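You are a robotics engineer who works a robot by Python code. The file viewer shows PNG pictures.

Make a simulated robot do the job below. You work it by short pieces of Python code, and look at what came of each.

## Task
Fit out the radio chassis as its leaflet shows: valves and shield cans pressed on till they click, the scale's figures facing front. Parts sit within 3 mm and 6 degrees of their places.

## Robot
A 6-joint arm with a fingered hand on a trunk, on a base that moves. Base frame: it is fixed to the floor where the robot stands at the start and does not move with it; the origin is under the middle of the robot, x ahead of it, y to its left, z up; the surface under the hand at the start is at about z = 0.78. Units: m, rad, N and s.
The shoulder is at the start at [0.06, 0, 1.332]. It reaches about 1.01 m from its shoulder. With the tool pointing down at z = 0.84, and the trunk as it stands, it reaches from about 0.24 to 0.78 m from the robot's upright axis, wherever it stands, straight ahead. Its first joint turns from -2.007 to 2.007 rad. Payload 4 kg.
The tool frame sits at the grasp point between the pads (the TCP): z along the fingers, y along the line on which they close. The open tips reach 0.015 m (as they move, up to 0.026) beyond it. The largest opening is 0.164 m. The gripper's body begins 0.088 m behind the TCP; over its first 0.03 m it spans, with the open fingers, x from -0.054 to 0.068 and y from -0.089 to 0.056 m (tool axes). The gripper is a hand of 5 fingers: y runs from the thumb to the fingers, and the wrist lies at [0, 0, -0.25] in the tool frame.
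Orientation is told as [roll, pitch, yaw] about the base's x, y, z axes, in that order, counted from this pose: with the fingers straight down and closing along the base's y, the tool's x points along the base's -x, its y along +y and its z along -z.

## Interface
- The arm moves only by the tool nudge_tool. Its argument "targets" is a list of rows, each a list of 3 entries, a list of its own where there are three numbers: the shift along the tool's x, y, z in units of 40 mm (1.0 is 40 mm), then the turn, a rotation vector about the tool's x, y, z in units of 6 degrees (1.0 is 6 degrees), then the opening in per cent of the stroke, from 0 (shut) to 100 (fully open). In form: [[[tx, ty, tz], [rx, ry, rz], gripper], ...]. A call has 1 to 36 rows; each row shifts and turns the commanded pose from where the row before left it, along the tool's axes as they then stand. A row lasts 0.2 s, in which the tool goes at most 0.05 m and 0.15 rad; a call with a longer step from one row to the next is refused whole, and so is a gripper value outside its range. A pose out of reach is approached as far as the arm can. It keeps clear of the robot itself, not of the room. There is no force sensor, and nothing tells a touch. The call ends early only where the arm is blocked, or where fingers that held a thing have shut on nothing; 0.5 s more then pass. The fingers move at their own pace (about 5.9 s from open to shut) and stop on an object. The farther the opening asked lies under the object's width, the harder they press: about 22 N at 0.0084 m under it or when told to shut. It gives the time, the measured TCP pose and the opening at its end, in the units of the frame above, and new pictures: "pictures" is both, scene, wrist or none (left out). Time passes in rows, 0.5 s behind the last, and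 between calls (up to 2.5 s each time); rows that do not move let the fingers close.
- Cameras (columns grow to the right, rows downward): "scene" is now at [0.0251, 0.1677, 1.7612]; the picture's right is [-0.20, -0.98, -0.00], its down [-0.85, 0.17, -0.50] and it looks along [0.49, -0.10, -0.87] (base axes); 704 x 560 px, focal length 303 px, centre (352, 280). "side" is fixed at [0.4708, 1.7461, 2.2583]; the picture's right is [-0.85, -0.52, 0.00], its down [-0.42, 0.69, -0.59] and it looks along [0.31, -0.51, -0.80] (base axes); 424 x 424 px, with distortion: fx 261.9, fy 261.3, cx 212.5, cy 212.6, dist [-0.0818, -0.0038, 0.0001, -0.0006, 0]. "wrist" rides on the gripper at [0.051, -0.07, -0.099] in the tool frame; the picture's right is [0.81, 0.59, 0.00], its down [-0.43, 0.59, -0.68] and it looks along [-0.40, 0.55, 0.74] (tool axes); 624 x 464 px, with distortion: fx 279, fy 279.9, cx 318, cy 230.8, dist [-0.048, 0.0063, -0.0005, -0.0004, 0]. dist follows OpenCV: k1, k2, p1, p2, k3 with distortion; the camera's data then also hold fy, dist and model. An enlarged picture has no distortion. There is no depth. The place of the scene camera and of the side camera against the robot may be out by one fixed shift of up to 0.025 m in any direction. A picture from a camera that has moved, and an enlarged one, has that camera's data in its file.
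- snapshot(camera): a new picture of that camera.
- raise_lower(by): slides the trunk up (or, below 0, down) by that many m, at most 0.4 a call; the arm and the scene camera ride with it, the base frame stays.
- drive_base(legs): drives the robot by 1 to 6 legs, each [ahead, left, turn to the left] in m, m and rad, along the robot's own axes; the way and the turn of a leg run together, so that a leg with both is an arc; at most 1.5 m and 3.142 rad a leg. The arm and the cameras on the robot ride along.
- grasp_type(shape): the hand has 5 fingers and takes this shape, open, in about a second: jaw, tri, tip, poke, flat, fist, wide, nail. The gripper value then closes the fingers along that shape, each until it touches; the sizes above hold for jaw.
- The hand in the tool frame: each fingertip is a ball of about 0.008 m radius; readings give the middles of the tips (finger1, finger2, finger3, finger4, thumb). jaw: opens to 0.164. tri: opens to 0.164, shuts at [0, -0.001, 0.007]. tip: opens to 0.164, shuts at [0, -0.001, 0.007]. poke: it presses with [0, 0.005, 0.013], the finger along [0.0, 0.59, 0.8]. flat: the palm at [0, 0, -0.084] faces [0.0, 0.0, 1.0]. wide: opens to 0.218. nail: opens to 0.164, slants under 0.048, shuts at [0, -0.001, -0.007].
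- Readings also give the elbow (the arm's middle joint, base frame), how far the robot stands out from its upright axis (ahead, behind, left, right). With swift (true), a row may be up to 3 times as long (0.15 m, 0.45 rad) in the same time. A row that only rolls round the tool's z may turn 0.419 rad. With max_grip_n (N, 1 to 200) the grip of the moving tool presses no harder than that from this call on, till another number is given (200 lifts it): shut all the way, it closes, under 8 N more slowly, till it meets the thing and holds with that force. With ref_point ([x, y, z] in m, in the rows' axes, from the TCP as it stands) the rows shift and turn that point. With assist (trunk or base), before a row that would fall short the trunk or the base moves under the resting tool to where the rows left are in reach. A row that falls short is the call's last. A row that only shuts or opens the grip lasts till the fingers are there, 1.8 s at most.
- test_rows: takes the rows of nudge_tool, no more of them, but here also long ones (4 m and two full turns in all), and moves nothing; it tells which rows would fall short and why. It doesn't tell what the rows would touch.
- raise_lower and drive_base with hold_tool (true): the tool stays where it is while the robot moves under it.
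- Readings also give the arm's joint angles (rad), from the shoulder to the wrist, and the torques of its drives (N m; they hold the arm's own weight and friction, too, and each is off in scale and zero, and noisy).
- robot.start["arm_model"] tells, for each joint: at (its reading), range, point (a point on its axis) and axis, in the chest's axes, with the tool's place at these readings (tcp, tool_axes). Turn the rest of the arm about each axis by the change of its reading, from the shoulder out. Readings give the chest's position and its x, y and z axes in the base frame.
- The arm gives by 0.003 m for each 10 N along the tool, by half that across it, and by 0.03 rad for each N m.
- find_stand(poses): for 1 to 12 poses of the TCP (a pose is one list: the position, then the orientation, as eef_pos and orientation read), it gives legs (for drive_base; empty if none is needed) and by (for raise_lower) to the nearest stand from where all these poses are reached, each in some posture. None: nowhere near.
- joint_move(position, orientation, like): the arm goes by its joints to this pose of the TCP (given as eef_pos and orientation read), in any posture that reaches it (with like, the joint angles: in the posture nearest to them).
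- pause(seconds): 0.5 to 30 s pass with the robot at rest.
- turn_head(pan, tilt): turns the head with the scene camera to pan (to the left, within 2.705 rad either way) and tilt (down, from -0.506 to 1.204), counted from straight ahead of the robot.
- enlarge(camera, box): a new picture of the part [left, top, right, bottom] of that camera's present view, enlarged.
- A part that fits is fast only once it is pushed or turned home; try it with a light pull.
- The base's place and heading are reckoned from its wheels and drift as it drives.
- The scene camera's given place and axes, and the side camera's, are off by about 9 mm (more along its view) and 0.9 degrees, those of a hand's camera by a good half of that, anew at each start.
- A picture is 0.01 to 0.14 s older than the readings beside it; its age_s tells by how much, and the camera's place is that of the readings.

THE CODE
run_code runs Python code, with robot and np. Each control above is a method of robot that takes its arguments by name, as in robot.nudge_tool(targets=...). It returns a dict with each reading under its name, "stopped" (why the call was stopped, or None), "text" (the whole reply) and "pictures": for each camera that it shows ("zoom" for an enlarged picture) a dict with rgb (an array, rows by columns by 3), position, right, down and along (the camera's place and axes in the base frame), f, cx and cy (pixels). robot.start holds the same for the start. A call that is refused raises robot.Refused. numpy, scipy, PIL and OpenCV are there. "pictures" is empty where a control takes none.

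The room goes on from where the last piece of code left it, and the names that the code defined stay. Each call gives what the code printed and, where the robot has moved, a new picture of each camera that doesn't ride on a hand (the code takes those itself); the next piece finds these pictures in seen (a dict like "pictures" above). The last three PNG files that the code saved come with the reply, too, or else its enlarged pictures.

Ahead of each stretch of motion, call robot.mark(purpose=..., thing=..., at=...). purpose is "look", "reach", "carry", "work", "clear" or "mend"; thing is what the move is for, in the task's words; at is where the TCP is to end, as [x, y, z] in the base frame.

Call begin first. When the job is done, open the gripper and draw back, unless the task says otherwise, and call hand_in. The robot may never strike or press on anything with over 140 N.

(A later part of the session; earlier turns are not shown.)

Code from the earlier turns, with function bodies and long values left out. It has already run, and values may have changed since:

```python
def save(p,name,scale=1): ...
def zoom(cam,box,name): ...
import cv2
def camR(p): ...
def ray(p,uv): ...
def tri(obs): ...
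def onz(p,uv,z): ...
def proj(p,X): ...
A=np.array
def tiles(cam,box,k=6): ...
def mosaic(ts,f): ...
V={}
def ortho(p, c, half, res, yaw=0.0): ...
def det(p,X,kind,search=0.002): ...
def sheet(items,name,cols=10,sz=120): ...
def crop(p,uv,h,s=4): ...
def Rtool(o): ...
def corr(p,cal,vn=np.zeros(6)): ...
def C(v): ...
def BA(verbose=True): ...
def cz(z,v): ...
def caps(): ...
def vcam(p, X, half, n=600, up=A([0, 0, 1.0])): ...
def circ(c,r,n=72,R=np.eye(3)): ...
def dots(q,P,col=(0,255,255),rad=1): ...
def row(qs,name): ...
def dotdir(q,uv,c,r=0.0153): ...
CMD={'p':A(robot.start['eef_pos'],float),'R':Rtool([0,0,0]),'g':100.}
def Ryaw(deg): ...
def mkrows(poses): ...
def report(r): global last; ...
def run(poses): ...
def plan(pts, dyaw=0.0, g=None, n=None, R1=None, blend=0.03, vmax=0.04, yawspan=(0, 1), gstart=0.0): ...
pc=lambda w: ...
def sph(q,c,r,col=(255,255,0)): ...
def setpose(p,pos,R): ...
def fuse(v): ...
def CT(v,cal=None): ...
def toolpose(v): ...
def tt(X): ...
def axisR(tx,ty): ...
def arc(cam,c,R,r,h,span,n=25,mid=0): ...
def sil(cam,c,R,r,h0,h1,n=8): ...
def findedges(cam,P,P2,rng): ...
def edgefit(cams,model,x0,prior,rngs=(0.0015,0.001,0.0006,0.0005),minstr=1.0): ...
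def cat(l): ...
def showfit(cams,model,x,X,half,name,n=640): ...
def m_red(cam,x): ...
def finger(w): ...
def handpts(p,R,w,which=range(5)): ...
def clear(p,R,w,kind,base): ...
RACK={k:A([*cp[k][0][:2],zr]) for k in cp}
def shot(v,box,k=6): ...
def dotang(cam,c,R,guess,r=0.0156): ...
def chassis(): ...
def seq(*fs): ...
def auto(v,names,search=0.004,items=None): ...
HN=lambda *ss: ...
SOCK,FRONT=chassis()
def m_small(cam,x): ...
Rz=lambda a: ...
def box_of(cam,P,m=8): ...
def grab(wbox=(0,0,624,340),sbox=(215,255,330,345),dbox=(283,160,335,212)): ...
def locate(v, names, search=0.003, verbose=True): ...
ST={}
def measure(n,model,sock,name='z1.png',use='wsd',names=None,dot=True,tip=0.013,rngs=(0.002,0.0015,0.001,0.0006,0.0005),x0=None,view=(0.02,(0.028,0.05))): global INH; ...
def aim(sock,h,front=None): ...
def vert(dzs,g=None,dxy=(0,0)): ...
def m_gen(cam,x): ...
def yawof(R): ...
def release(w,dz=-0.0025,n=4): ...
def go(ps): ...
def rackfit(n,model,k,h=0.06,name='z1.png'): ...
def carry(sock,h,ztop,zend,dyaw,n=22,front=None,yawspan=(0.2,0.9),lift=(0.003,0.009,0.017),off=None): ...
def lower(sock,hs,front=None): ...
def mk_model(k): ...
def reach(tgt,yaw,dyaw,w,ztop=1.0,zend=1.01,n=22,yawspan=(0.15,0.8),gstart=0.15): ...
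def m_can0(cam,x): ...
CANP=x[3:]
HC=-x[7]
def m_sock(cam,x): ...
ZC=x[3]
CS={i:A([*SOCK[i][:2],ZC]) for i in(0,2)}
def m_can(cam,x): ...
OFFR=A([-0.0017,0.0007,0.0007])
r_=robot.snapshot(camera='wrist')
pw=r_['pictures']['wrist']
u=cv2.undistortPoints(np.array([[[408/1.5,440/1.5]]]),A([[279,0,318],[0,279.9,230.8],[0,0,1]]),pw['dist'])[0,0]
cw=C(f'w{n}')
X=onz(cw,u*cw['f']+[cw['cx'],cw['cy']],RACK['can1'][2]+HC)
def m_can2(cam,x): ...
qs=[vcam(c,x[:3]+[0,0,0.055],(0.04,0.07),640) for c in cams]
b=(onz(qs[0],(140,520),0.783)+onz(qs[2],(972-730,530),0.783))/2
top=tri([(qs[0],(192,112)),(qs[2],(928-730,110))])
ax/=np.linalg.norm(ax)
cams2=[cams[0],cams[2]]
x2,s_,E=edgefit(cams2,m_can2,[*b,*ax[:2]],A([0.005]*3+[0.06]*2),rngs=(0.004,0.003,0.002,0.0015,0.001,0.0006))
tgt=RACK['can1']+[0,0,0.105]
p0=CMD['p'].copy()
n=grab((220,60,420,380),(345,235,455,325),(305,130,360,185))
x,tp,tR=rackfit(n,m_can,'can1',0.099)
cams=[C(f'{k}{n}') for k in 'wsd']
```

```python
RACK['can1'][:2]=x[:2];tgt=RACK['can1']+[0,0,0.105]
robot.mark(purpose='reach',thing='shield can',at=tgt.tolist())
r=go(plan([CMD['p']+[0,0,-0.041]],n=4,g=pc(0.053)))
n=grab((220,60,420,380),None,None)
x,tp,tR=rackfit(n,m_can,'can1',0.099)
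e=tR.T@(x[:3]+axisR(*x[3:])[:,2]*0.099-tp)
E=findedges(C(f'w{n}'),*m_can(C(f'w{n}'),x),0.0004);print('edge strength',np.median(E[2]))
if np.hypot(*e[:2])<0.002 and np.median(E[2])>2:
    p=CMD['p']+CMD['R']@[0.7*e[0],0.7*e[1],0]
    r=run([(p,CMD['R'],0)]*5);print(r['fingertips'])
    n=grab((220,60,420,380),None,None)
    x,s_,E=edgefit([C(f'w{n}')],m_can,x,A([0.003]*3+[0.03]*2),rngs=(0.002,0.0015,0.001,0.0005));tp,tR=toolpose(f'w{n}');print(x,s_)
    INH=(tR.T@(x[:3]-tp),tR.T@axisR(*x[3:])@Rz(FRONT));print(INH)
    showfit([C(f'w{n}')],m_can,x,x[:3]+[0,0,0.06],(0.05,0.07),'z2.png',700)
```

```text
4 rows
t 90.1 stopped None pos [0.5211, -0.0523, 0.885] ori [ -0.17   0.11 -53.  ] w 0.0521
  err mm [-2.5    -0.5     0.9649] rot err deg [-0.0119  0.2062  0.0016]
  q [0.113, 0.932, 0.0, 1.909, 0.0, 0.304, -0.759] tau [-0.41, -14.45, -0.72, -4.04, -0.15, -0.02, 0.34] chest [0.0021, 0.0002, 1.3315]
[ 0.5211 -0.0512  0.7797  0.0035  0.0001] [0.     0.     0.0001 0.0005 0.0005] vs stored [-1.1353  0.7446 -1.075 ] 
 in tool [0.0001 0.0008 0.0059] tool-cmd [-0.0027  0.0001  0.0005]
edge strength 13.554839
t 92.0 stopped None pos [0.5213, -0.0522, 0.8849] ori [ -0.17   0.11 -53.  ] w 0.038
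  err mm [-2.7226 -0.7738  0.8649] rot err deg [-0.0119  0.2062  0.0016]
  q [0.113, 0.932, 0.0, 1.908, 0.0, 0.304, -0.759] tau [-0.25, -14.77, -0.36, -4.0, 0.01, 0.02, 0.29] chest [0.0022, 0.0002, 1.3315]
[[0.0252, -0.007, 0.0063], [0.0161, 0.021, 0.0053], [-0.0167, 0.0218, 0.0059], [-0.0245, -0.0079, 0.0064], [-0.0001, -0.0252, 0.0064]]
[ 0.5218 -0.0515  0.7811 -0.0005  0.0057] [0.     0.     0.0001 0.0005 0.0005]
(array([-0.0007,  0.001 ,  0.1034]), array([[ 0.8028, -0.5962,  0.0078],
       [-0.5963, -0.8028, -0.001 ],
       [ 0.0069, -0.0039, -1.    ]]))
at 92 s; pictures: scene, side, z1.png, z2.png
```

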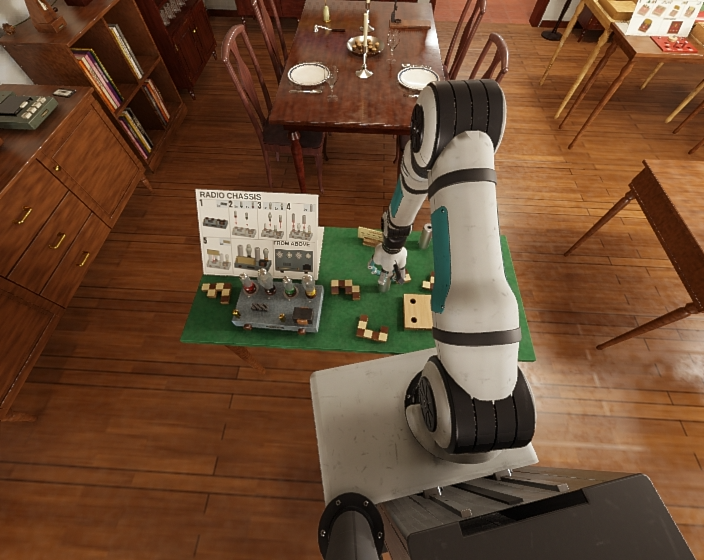

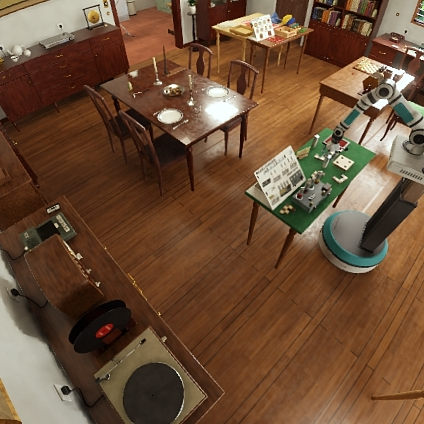

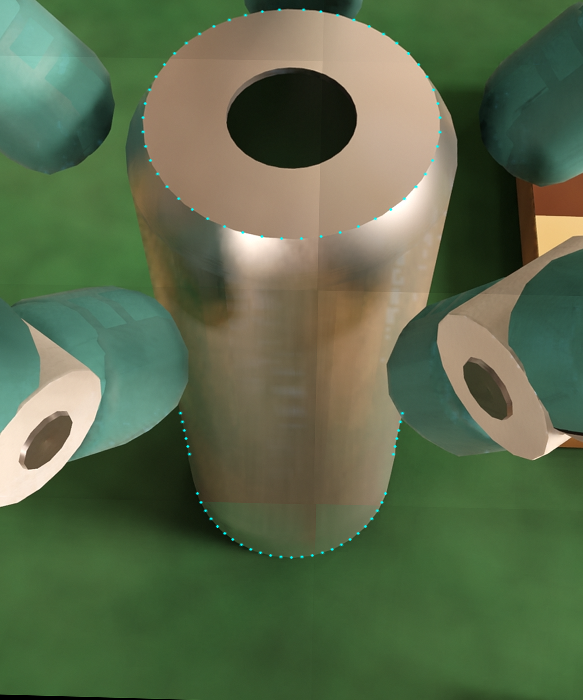

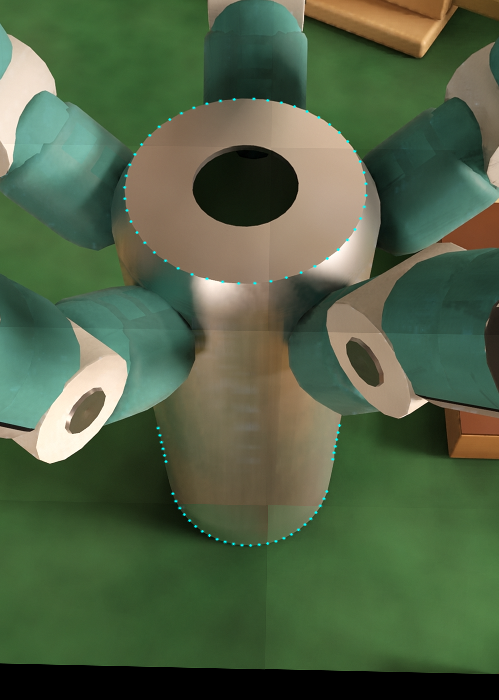

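```python
robot.mark(purpose='carry',thing='shield can',at=(CS[0]+[0,0,0.104]).tolist())
OFFC=A([-0.0007,0.0011,0.0003])
r=carry(CS[0],0.110,1.04,1.10,0,n=22,lift=(0.004,));print(r['fingertips'])
CHN=['D1','D2','D3','D4']
CB=((0,0,440,350),(205,235,330,345),(283,150,335,212))
def mcan(i,name='z1.png'):
    n=grab(*CB);measure(n,m_can,CS[i],name,dot=False,tip=0,view=(0.04,(0.04,0.075)));return n
n=mcan(0)
```

```text
25 rows
t 97.4 stopped None pos [0.5819, 0.4092, 1.0405] ori [ -0.17   0.23 -53.06] w 0.038
  err mm [-1.5122  1.3843  1.6932] rot err deg [-0.245  -0.0397 -0.1206]
  q [-0.661, 0.965, 0.0, 1.241, 0.007, 0.935, 0.01] tau [-0.77, -17.75, -0.36, -9.21, 0.0, -0.04, 0.33] chest [0.0028, 0.0025, 1.3312]
[[0.0252, -0.007, 0.0063], [0.0161, 0.021, 0.0053], [-0.015, 0.0221, 0.0059], [-0.0245, -0.0079, 0.0064], [-0.0001, -0.0252, 0.0064]]
w34 3 rms 0.93 [ 0.0002  0.0001  0.      0.0003 -0.0006 -0.0022]
s34 4 rms 0.29 [-0.     -0.      0.0001  0.0003 -0.     -0.0006]
d34 4 rms 0.28 [-0.  0. -0.  0.  0. -0.]
fit [ 0.584   0.4102  0.9365 -0.0025  0.0004] [0.     0.     0.0001 0.0005 0.0004] 
 tip - socket mm [  0.5842   0.5928 110.7978] base height mm 110.8 dot-front -0.2
 in tool [-0.0005  0.0012  0.1034] [ 0.0059 -0.0031 -1.    ] tool-cmd [-0.0003  0.0018  0.0011]
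at 97 s; pictures: scene, side, z1.png
```

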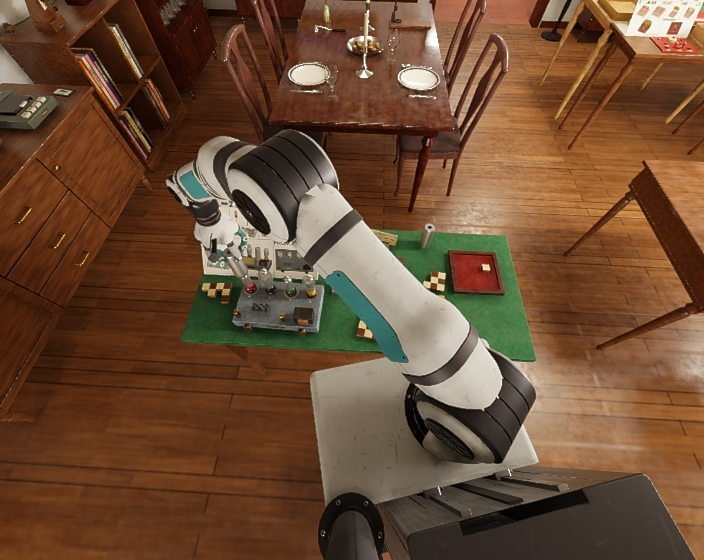

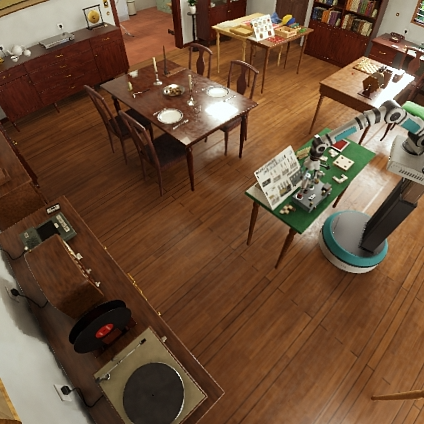

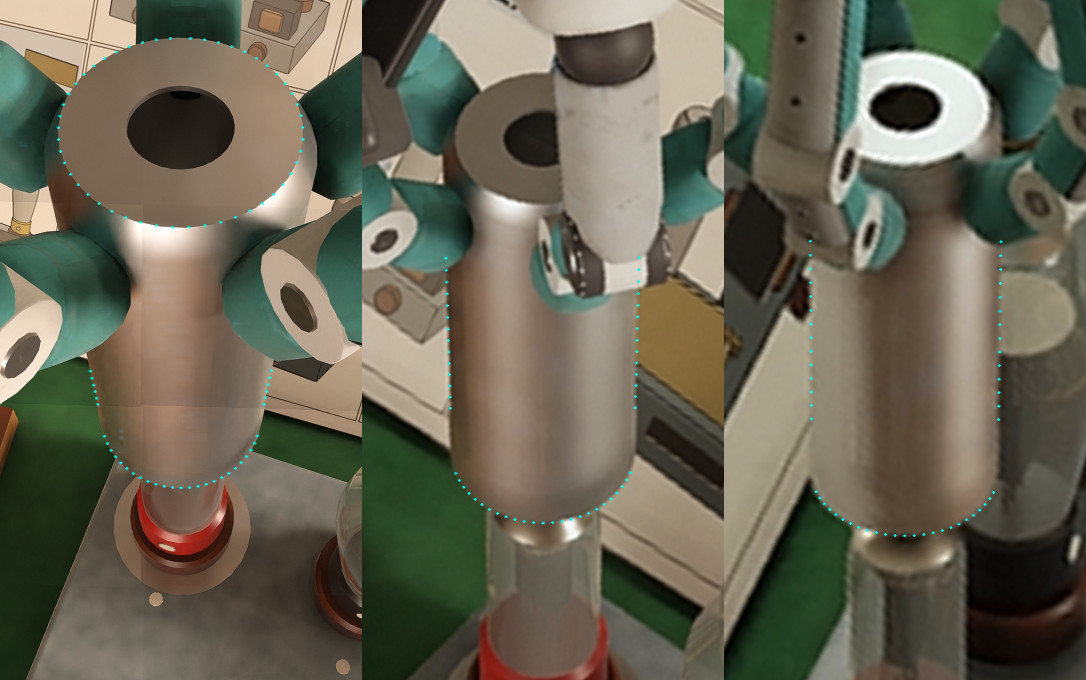

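```python
CS={i:A([*SOCK[i][:2],ZC])+[0,0.00015,0] for i in(0,2)}
r=lower(CS[0],[0.104,0.092,0.076,0.06,0.045,0.032,0.023,0.019])
n=mcan(0)
if np.hypot(*(ST['c']-CS[0])[:2])<0.0012:
    r=lower(CS[0],[0.017,0.0145,0.012,0.009])
    n=mcan(0,'z2.png')
```

```text
t 99.4 stopped None pos [0.5821, 0.4074, 0.948] ori [ -0.29   0.23 -53.06] w 0.038
  err mm [-0.9844  0.0744  0.9894] rot err deg [-0.3389 -0.0895 -0.3287]
  q [-0.66, 1.133, 0.0, 1.183, 0.007, 0.826, 0.009] tau [-0.38, -19.08, -0.6, -8.74, -0.09, -0.05, 0.34] chest [0.0028, 0.0026, 1.3312]
w35 3 rms 0.97 [ 0.0003 -0.0001 -0.0003  0.0001 -0.0006 -0.0021]
s35 4 rms 0.25 [-0.      0.      0.      0.0003 -0.     -0.0007]
d35 4 rms 0.29 [-0.  0. -0.  0.  0. -0.]
fit [ 0.5833  0.4082  0.844  -0.0007  0.001 ] [0.     0.     0.0001 0.0005 0.0004] 
 tip - socket mm [-0.1073 -1.5304 18.2131] base height mm 18.2 dot-front -0.2
 in tool [-0.0005  0.0012  0.1033] [ 0.005  -0.0041 -1.    ] tool-cmd [-0.0005  0.0005  0.0002]
at 99 s; pictures: scene, side, z1.png
```

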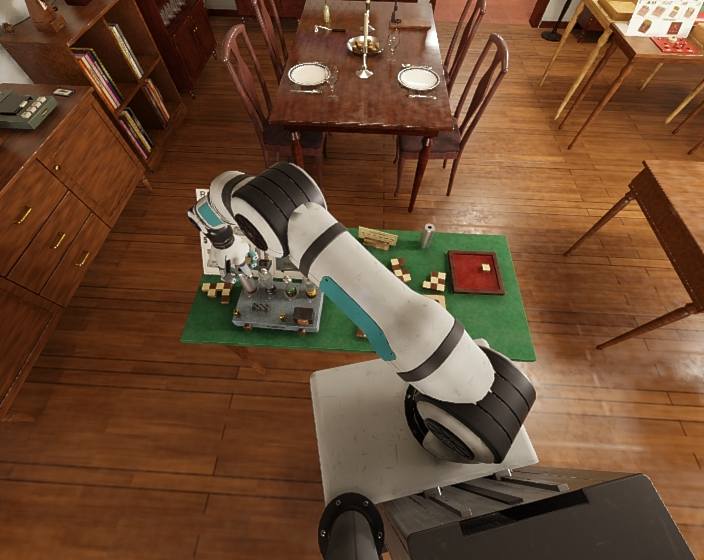

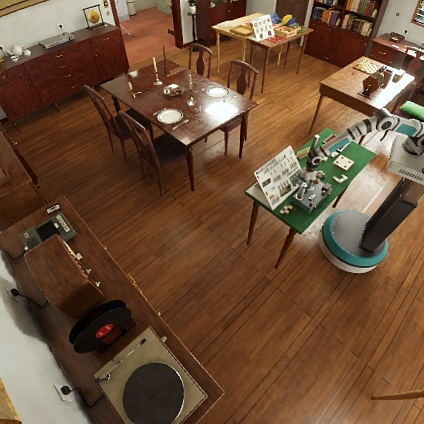

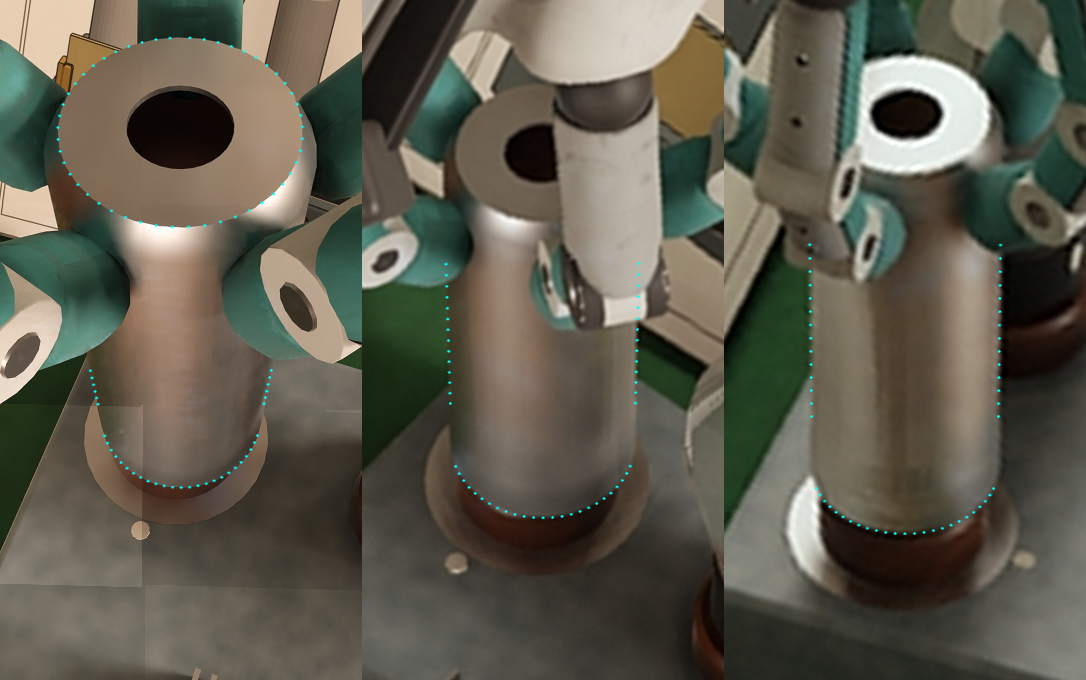

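```python
r=vert(-A([0.001,0.0035,0.0065,0.0095]),dxy=(0,0.0012))
n=mcan(0)
```

```text
t 100.7 stopped None pos [0.5819, 0.4095, 0.9381] ori [ -0.17   0.23 -53.06] w 0.0381
  err mm [-1.1844  0.9744  0.5894] rot err deg [-0.2698 -0.1809 -0.3295]
  q [-0.661, 1.15, 0.0, 1.178, 0.007, 0.813, 0.01] tau [-0.48, -18.99, -0.36, -8.49, 0.03, 0.08, 0.36] chest [0.0029, 0.0026, 1.3313]
  tips [[0.0252, -0.007, 0.0063], [0.0145, 0.0217, 0.0062], [-0.0154, 0.0208, 0.006], [-0.0245, -0.0079, 0.0064], [-0.0001, -0.0252, 0.0064]]
w36 3 rms 1.10 [ 0.0004 -0.0007  0.     -0.0012 -0.0009 -0.002 ]
s36 4 rms 0.25 [-0.     -0.      0.      0.0003  0.     -0.0006]
d36 4 rms 0.29 [-0.  0. -0.  0.  0. -0.]
fit [ 0.5831  0.4093  0.8349 -0.0063 -0.0039] [0.     0.     0.0001 0.0005 0.0004] 
 tip - socket mm [-0.313  -0.4219  9.1734] base height mm 9.2 dot-front -0.2
 in tool [-0.0005  0.0018  0.1033] [ 0.0047 -0.0096 -0.9999] tool-cmd [-0.0013 -0.0001  0.0007]
at 101 s; pictures: scene, side, z1.png
```

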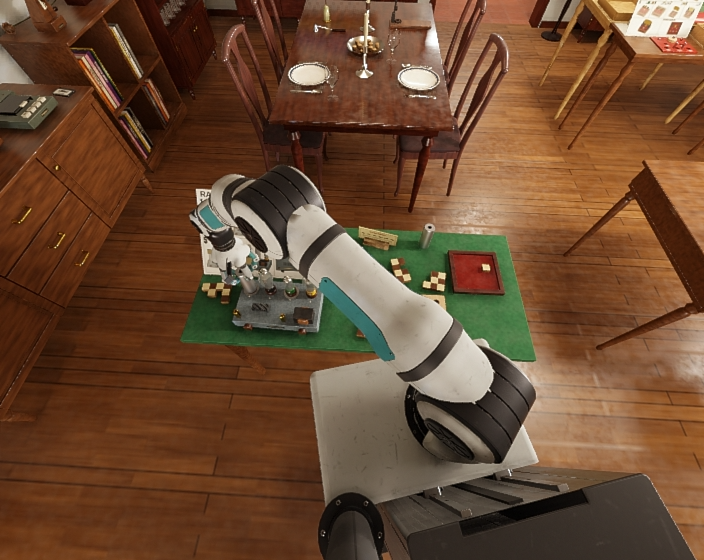

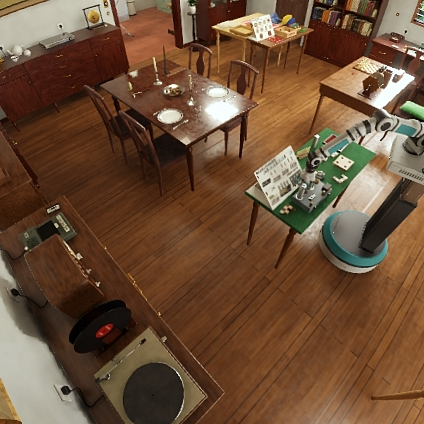

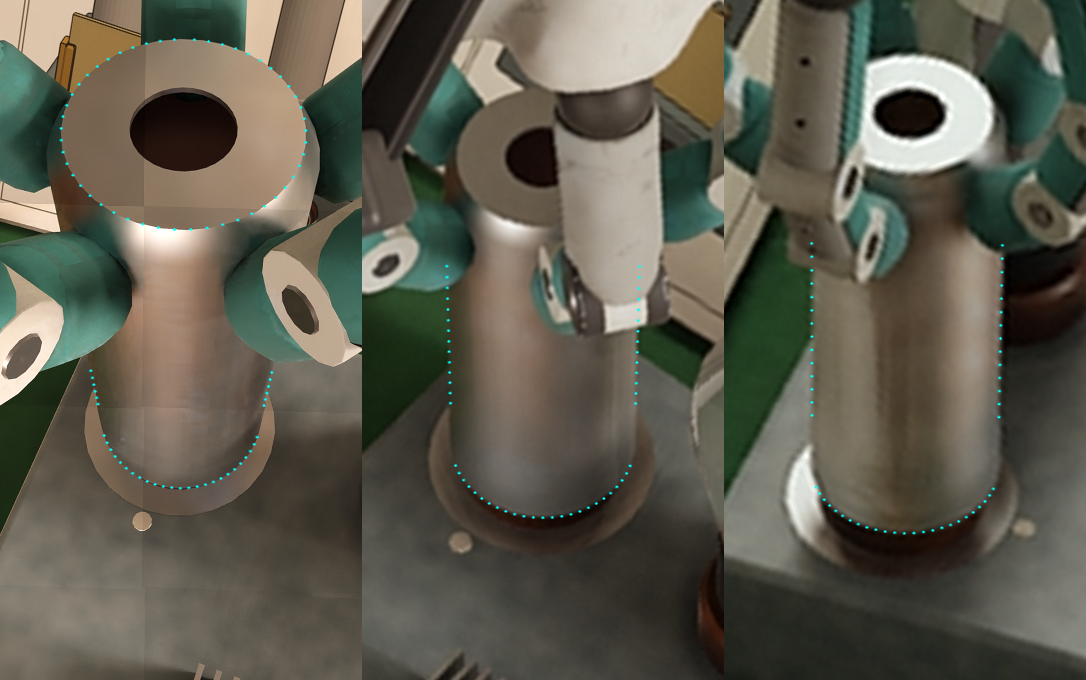

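```python
robot.mark(purpose='work',thing='shield can',at=(CS[0]+[0,0,0.103]).tolist())
r=vert(-A([0.0025,0.005,0.008,0.011,0.0135,0.016,0.018]),dxy=(0.0006,0.0003))
n=mcan(0)
if ST['c'][2]-ZC<0.0013:
    d=(ST['tp']-CMD['p'])[2]+0.003
    r=vert(d*A([0.35,0.7,0.9,1]))
    n=mcan(0,'z2.png')
```

```text
t 102.3 stopped None pos [0.5821, 0.4091, 0.9281] ori [ -0.06   0.11 -53.06] w 0.0382
  err mm [-1.5844  0.2744  8.5894] rot err deg [-0.292  -0.3414 -0.3302]
  q [-0.661, 1.185, 0.0, 1.141, 0.007, 0.813, 0.009] tau [-0.1, -12.28, -0.42, -4.74, 0.05, -0.59, 0.24] chest [0.0013, 0.0029, 1.3308]
  tips [[0.0252, -0.007, 0.0063], [0.0145, 0.0217, 0.0062], [-0.0154, 0.0208, 0.006], [-0.0245, -0.0079, 0.0064], [-0.0001, -0.0252, 0.0064]]
w37 3 rms 1.25 [ 0.0004 -0.0001 -0.0005  0.0003 -0.0008 -0.0023]
s37 4 rms 0.21 [-0.     -0.      0.0001  0.0002 -0.     -0.0005]
d37 4 rms 0.30 [-0.  0. -0.  0.  0. -0.]
fit [0.5836 0.4098 0.825  0.0019 0.0014] [0.     0.     0.0001 0.0005 0.0004] 
 tip - socket mm [ 0.198   0.0077 -0.725 ] base height mm -0.7 dot-front -0.2
 in tool [-0.0003  0.0005  0.1027] [ 0.0025  0.0027 -1.    ] tool-cmd [-0.0006  0.0006  0.0082]
t 103.2 stopped None pos [0.5818, 0.4088, 0.9293] ori [ -0.29   0.11 -53.06] w 0.0383
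  err mm [-1.8844 -0.0256 -1.4517] rot err deg [-0.4303 -0.1586 -0.3288]
  q [-0.661, 1.173, 0.0, 1.159, 0.007, 0.81, 0.01] tau [0.4, -21.08, -0.46, -9.14, 0.08, 0.49, 0.2] chest [0.0025, 0.0036, 1.3312]
  tips [[0.0252, -0.007, 0.0063], [0.0145, 0.0217, 0.0062], [-0.0164, 0.0217, 0.0054], [-0.0245, -0.0079, 0.0064], [-0.0001, -0.0252, 0.0064]]
w38 3 rms 1.27 [ 0.0004 -0.     -0.0005  0.0003 -0.0007 -0.0018]
s38 4 rms 0.23 [-0.     -0.      0.      0.0003  0.     -0.0007]
d38 4 rms 0.31 [-0.  0. -0.  0.  0. -0.]
fit [ 0.5836  0.4098  0.825   0.0013 -0.    ] [0.     0.     0.0001 0.0005 0.0004] 
 tip - socket mm [ 0.2067  0.0168 -0.7015] base height mm -0.7 dot-front -0.2
 in tool [-0.0004  0.0012  0.1036] [ 0.002 -0.002 -1.   ] tool-cmd [-0.0009  0.0004 -0.0021]
at 103 s; pictures: scene, side, z1.png, z2.png
```

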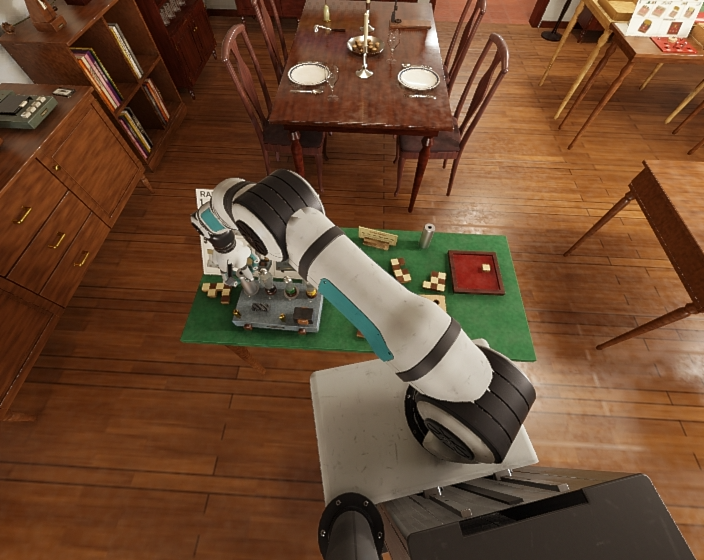

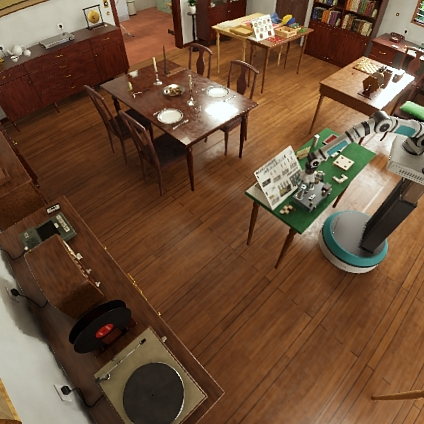

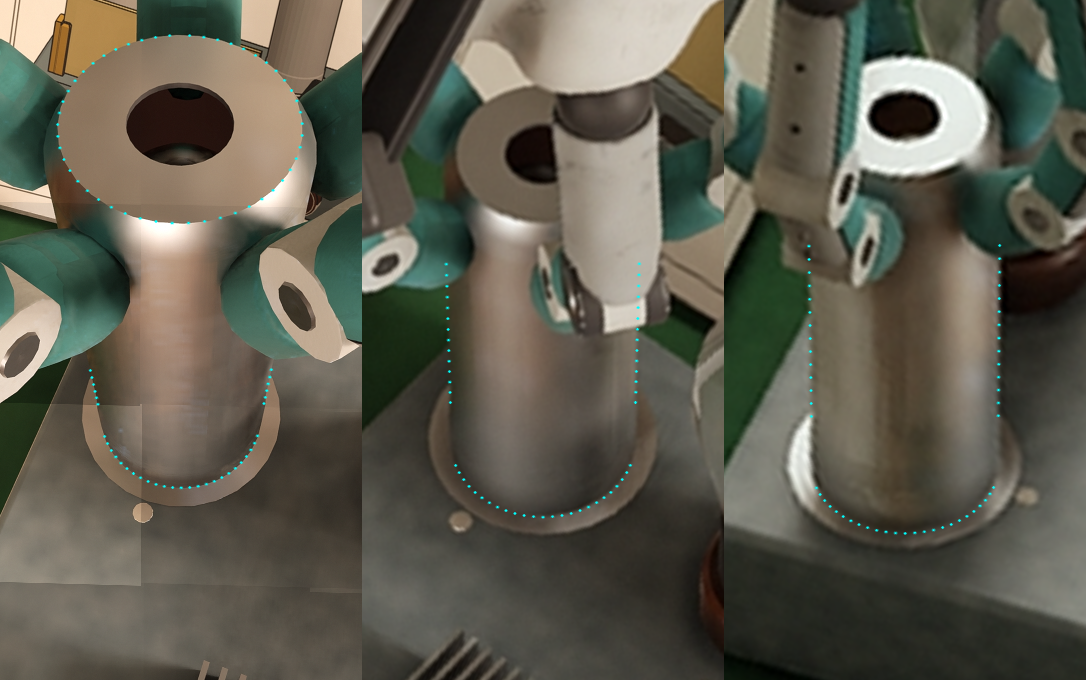

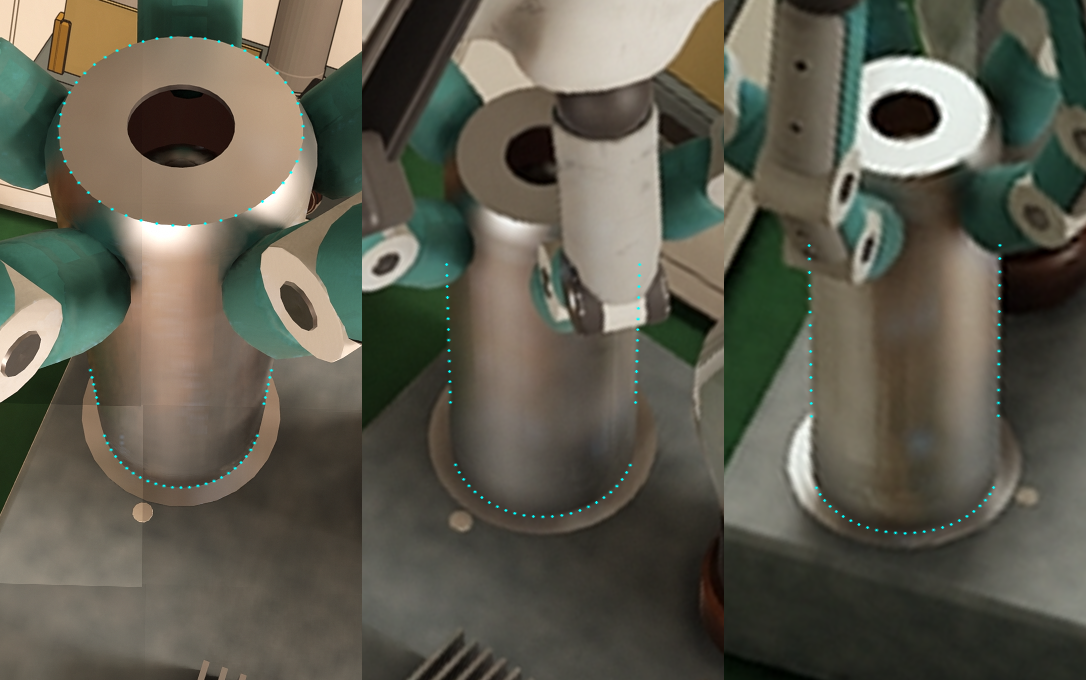

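```python
robot.mark(purpose='clear',thing='shield can',at=(CS[0]+[0,0,0.103]).tolist())
r=run(release(0.054,dz=-0.0025,n=3))
tgt=RACK['can2']+[0,0,0.107];OFFR=A([-0.0015,0.0003,0.0007])
robot.mark(purpose='reach',thing='second shield can',at=tgt.tolist())
p0=CMD['p'].copy();hv=tgt+[0,0,0.04]-OFFR
r=go(plan([[p0[0],p0[1],1.02],[hv[0],hv[1],0.975],hv],-72-yawof(CMD['R']),R1=Ryaw(-72),g=pc(0.058),n=23,yawspan=(0.2,0.9),gstart=0.15))
n=grab((220,60,420,380),(370,190,480,280),(290,110,345,165))
x,tp,tR=rackfit(n,m_can,'can2',0.101)
cams=[C(f'{k}{n}') for k in 'wsd'];showfit(cams,m_can,x,x[:3]+[0,0,0.06],(0.04,0.075),'z1.png',600)
```

```text
t 104.3 stopped None pos [0.5817, 0.4091, 0.9291] ori [ -0.17   0.23 -53.06] w 0.0515
  err mm [-1.9844  0.2744  0.8483] rot err deg [-0.2698 -0.1809 -0.3295]
  q [-0.661, 1.173, 0.0, 1.159, 0.007, 0.81, 0.01] tau [-0.34, -18.57, -0.46, -9.07, 0.01, 0.09, 0.32] chest [0.0022, 0.0022, 1.3311]
23 rows
t 110.0 stopped None pos [0.677, -0.254, 0.9281] ori [ -0.11   0.17 -71.96] w 0.0582
  err mm [-2.6776 -1.4298  1.0643] rot err deg [0.128  0.1621 0.0367]
  q [0.391, 1.192, 0.0, 1.126, 0.002, 0.824, -0.707] tau [-0.31, -18.59, -0.79, -8.97, -0.02, -0.05, 0.33] chest [0.0023, -0.0003, 1.3295]
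[ 0.6785 -0.2531  0.7799  0.0033 -0.0005] [0.     0.     0.0001 0.0005 0.0004] vs stored [ 0.3253 -0.8203 -0.8402] 
 in tool [-0.0007  0.0019  0.0464] tool-cmd [-0.0027 -0.0006  0.0002]
at 110 s; pictures: scene, side, z1.png
```

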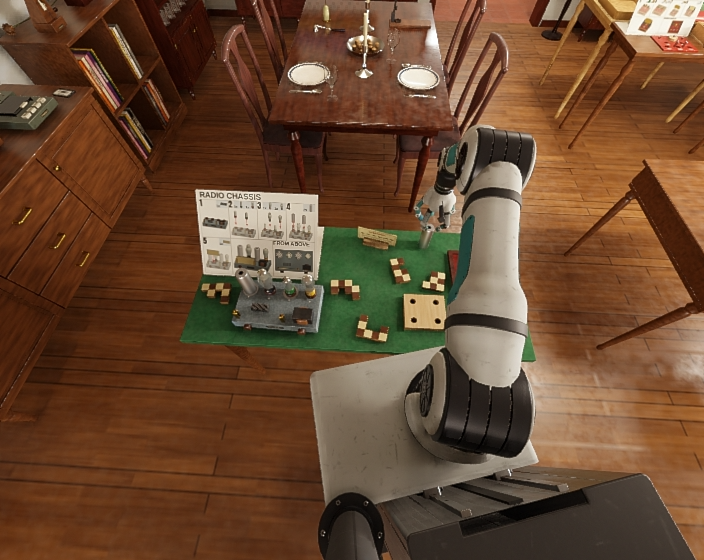

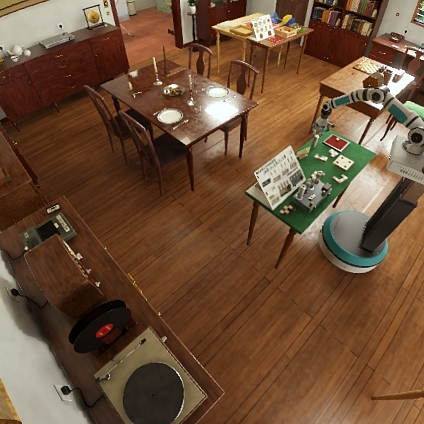

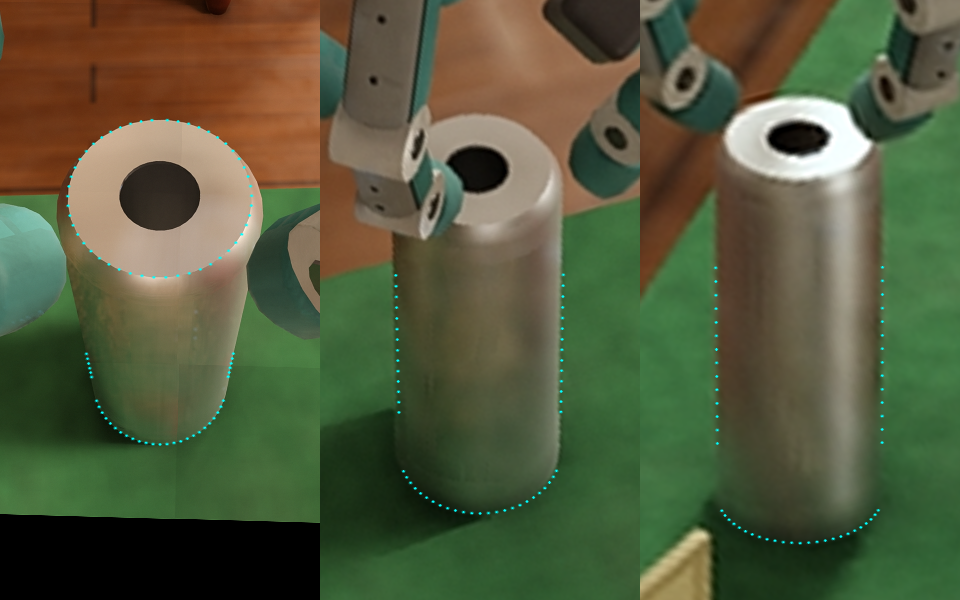

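```python
r=go(plan([CMD['p']+CMD['R']@[-0.0006,0.0015,0.0395]],n=4,g=pc(0.053)))
n=grab((220,60,420,380),None,None)
x,tp,tR=rackfit(n,m_can,'can2',0.101)
e=tR.T@(x[:3]+axisR(*x[3:])[:,2]*0.101-tp)
E=findedges(C(f'w{n}'),*m_can(C(f'w{n}'),x),0.0004);print('edge strength',np.median(E[2]))
if np.hypot(*e[:2])<0.002 and np.median(E[2])>2:
    p=CMD['p']+CMD['R']@[0.7*e[0],0.7*(e[1]-0.0004),0]
    r=run([(p,CMD['R'],0)]*5);print(r['fingertips'])
    n=grab((220,60,420,380),None,None)
    x,s_,E=edgefit([C(f'w{n}')],m_can,x,A([0.003]*3+[0.03]*2),rngs=(0.002,0.0015,0.001,0.0005));tp,tR=toolpose(f'w{n}');print(x,s_)
    INH=(tR.T@(x[:3]-tp),tR.T@axisR(*x[3:])@Rz(FRONT));print(INH)
    showfit([C(f'w{n}')],m_can,x,x[:3]+[0,0,0.06],(0.05,0.07),'z1.png',700)
```

```text
4 rows
t 111.2 stopped None pos [0.679, -0.252, 0.8892] ori [ -0.23   0.17 -71.96] w 0.0528
  err mm [-2.2896  0.6773  1.6643] rot err deg [0.0926 0.2711 0.0368]
  q [0.389, 1.283, 0.0, 1.058, 0.002, 0.803, -0.705] tau [-0.21, -19.34, -0.56, -7.97, -0.02, -0.09, 0.32] chest [0.0024, -0.0003, 1.3296]
[ 0.6787 -0.253   0.7798  0.0028  0.0001] [0.     0.     0.0001 0.0005 0.0005] vs stored [ 0.5648 -0.7562 -0.979 ] 
 in tool [-0.0004  0.      0.0077] tool-cmd [-0.0024  0.      0.0009]
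edge strength 16.215448
t 113.2 stopped None pos [0.6791, -0.252, 0.8894] ori [ -0.11   0.17 -71.96] w 0.037
  err mm [-2.0327  1.0415  1.8643] rot err deg [0.128  0.1621 0.0367]
  q [0.389, 1.283, 0.0, 1.059, 0.002, 0.803, -0.705] tau [-0.31, -19.09, -0.23, -8.63, -0.02, 0.01, 0.25] chest [0.0024, -0.0003, 1.3295]
[[0.0232, -0.0088, 0.0055], [0.0161, 0.0203, 0.0063], [-0.0147, 0.0208, 0.006], [-0.0245, -0.007, 0.0071], [0.0006, -0.0262, 0.006]]
[ 0.679  -0.2519  0.7808  0.0079 -0.0082] [0.     0.     0.0001 0.0005 0.0005]
(array([0.0004, 0.0003, 0.1078]), array([[ 0.5642, -0.8256, -0.0074],
       [-0.8256, -0.5642,  0.003 ],
       [-0.0067,  0.0044, -1.    ]]))
at 113 s; pictures: scene, side, z1.png
```

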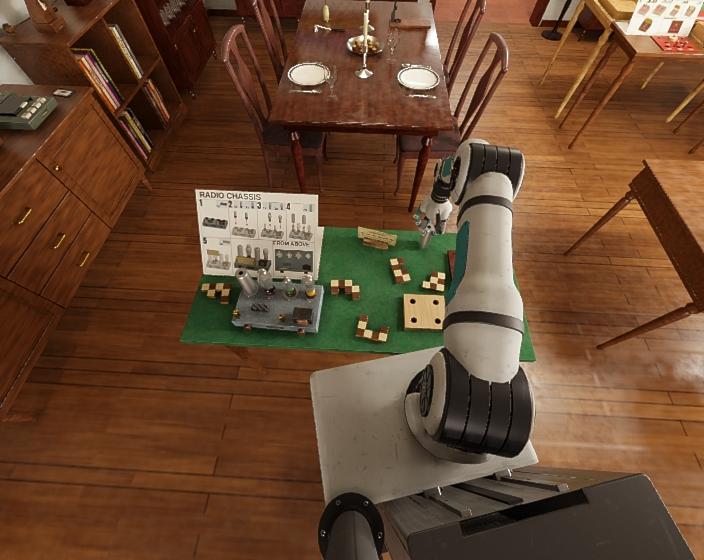

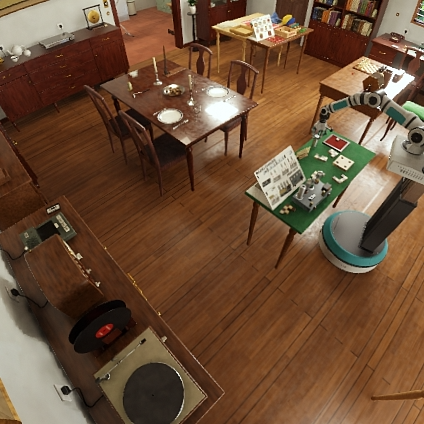

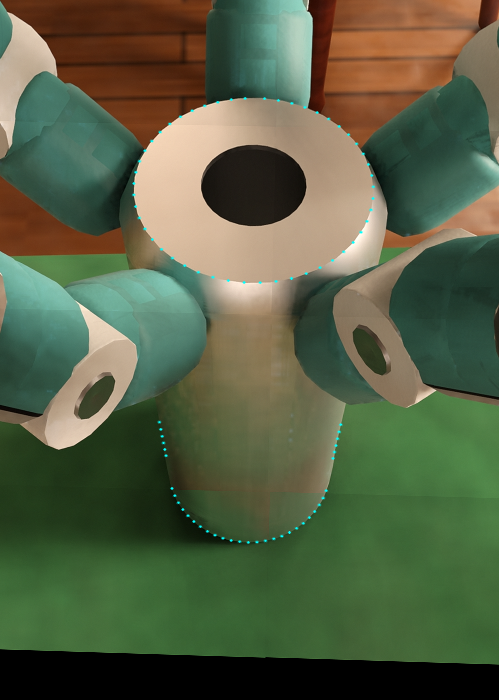

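```python
robot.mark(purpose='carry',thing='second shield can',at=(CS[2]+[0,0,0.107]).tolist())
r=carry(CS[2],0.110,1.02,1.095,0,n=22,lift=(0.004,));print(r['fingertips'])
CB=((60,0,560,350),(215,235,335,345),(283,145,340,212))
n=mcan(2)
pf,Rf=aim(CS[2],-0.0007);pf=pf+ST['tp']-CMD['p']
for dy in(-2,0,2): print(dy,[round(1000*min(clear(pf+[0,0,dz],Rz(dy)@Rf,w,k,SOCK[j]) for dz in np.arange(-0.001,0.05,0.004)),1) for w in(0.037,0.048) for k,j in(('black',1),('yellow',3))])
```

```text
25 rows
t 119.1 stopped None pos [0.5428, 0.2752, 1.0455] ori [ -0.17  -0.4  -72.02] w 0.0367
  err mm [-1.1816  0.6023  2.2332] rot err deg [-0.085   0.3364 -0.0363]
  q [-0.518, 0.702, 0.0, 1.721, -0.009, 0.719, 0.209] tau [-0.18, -15.39, -0.77, -7.69, 0.09, -0.05, 0.27] chest [0.0029, 0.0032, 1.331]
[[0.0232, -0.0088, 0.0055], [0.0153, 0.0211, 0.0063], [-0.016, 0.021, 0.0063], [-0.0253, -0.008, 0.006], [0.0006, -0.0262, 0.006]]
w42 4 rms 0.57 [-0.0001 -0.0001  0.0001  0.      0.     -0.0006]
s42 4 rms 0.21 [-0.      0.     -0.      0.0002  0.     -0.0005]
d42 4 rms 0.35 [ 0.  0. -0.  0. -0.  0.]
fit [ 0.5434  0.275   0.9373  0.0029 -0.0013] [0.     0.     0.0001 0.0005 0.0004] 
 tip - socket mm [ -0.6162  -0.4918 111.5416] base height mm 111.5 dot-front -0.0
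 in tool [0.0004 0.0007 0.1079] [-0.0087 -0.0001 -1.    ] tool-cmd [-0.001   0.0006  0.0019]
-2 [np.float64(5.8), np.float64(6.8), np.float64(3.5), np.float64(3.2)]
0 [np.float64(4.5), np.float64(7.6), np.float64(2.1), np.float64(4.2)]
2 [np.float64(3.3), np.float64(8.4), np.float64(0.7), np.float64(5.3)]
at 119 s; pictures: scene, side, z1.png
```

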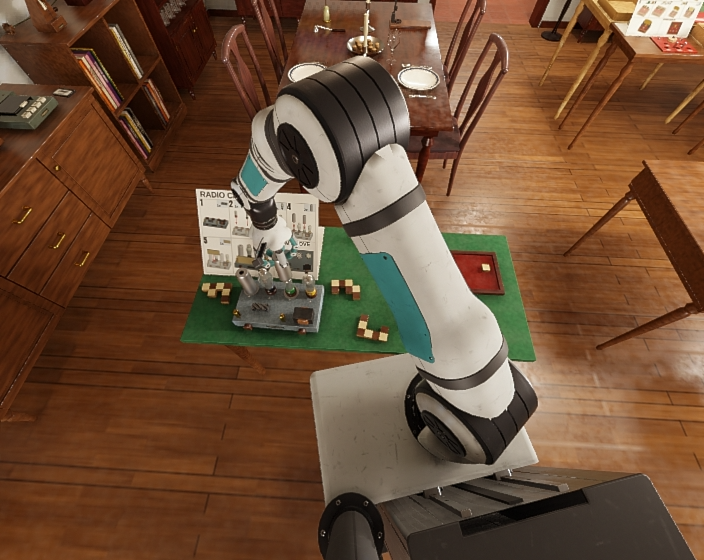

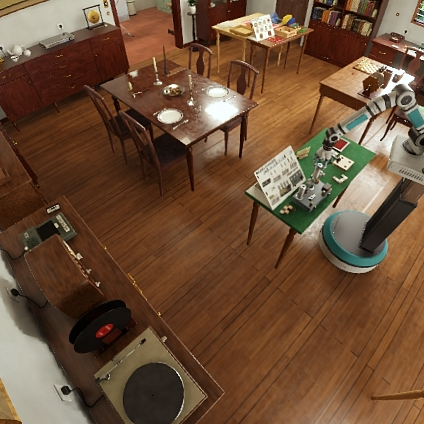

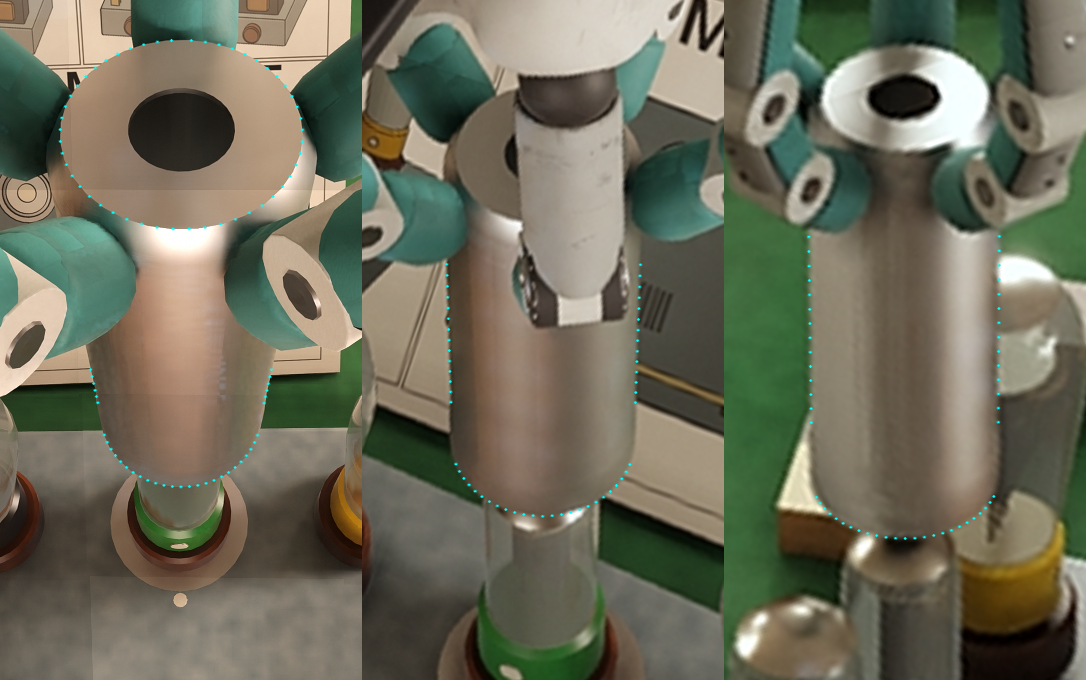

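```python
r=lower(CS[2],[0.104,0.092,0.076,0.06,0.045,0.032,0.023,0.0195],FRONT-2)
n=mcan(2)
if np.hypot(*(ST['c']-CS[2])[:2])<0.0018:
    r=vert(-A([0.001,0.0035,0.0065,0.0095]),dxy=0.85*(CS[2]-ST['c'])[:2])
    n=mcan(2,'z2.png')
```

```text
t 121.0 stopped None pos [0.5434, 0.275, 0.9527] ori [  0.29  -0.74 -73.97] w 0.0367
  err mm [-0.9005 -0.2609  1.4769] rot err deg [-0.1948 -0.0354 -0.0305]
  q [-0.522, 0.894, 0.0, 1.672, -0.021, 0.572, 0.26] tau [-0.18, -16.14, -0.68, -6.08, 0.08, -0.03, 0.24] chest [0.0031, 0.0033, 1.331]
w43 4 rms 0.73 [-0.0002  0.0004  0.      0.0014  0.0004 -0.0015]
s43 4 rms 0.27 [-0.     -0.      0.      0.0003  0.     -0.0006]
d43 4 rms 0.34 [ 0.  0. -0.  0. -0.  0.]
fit [ 0.5444  0.2754  0.8449 -0.0043  0.0017] [0.     0.     0.0001 0.0005 0.0004] 
 tip - socket mm [ 0.3533 -0.122  19.1126] base height mm 19.1 dot-front -2.0
 in tool [0.0004 0.0006 0.1078] [-0.0081  0.0001 -1.    ] tool-cmd [-0.0011  0.0006  0.0014]
t 122.1 stopped None pos [0.541, 0.2767, 0.9432] ori [  0.29  -0.74 -73.97] w 0.0363
  err mm [-3.0002  1.3354  1.4769] rot err deg [-0.1948 -0.0354 -0.0305]
  q [-0.524, 0.916, 0.0, 1.663, -0.023, 0.559, 0.264] tau [-0.52, -16.43, -0.48, -6.66, 0.02, -0.1, 0.3] chest [0.0031, 0.0033, 1.3309]
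  tips [[0.0232, -0.0088, 0.0055], [0.0153, 0.0211, 0.0063], [-0.0148, 0.0213, 0.0061], [-0.0249, -0.0077, 0.006], [0.0006, -0.0262, 0.006]]
w44 4 rms 0.68 [ 0.0003 -0.0001 -0.0001 -0.     -0.0007 -0.0011]
s44 4 rms 0.30 [-0.     -0.      0.      0.0003  0.     -0.0007]
d44 4 rms 0.35 [ 0.  0. -0.  0. -0.  0.]
fit [ 0.5438  0.2753  0.8346 -0.008   0.0096] [0.     0.     0.0001 0.0005 0.0004] 
 tip - socket mm [-0.274  -0.2443  8.8602] base height mm 8.9 dot-front -2.1
 in tool [-0.0003  0.0006  0.1079] [-0.0009 -0.0002 -1.    ] tool-cmd [-0.0018  0.0012  0.0007]
at 122 s; pictures: scene, side, z1.png, z2.png
```

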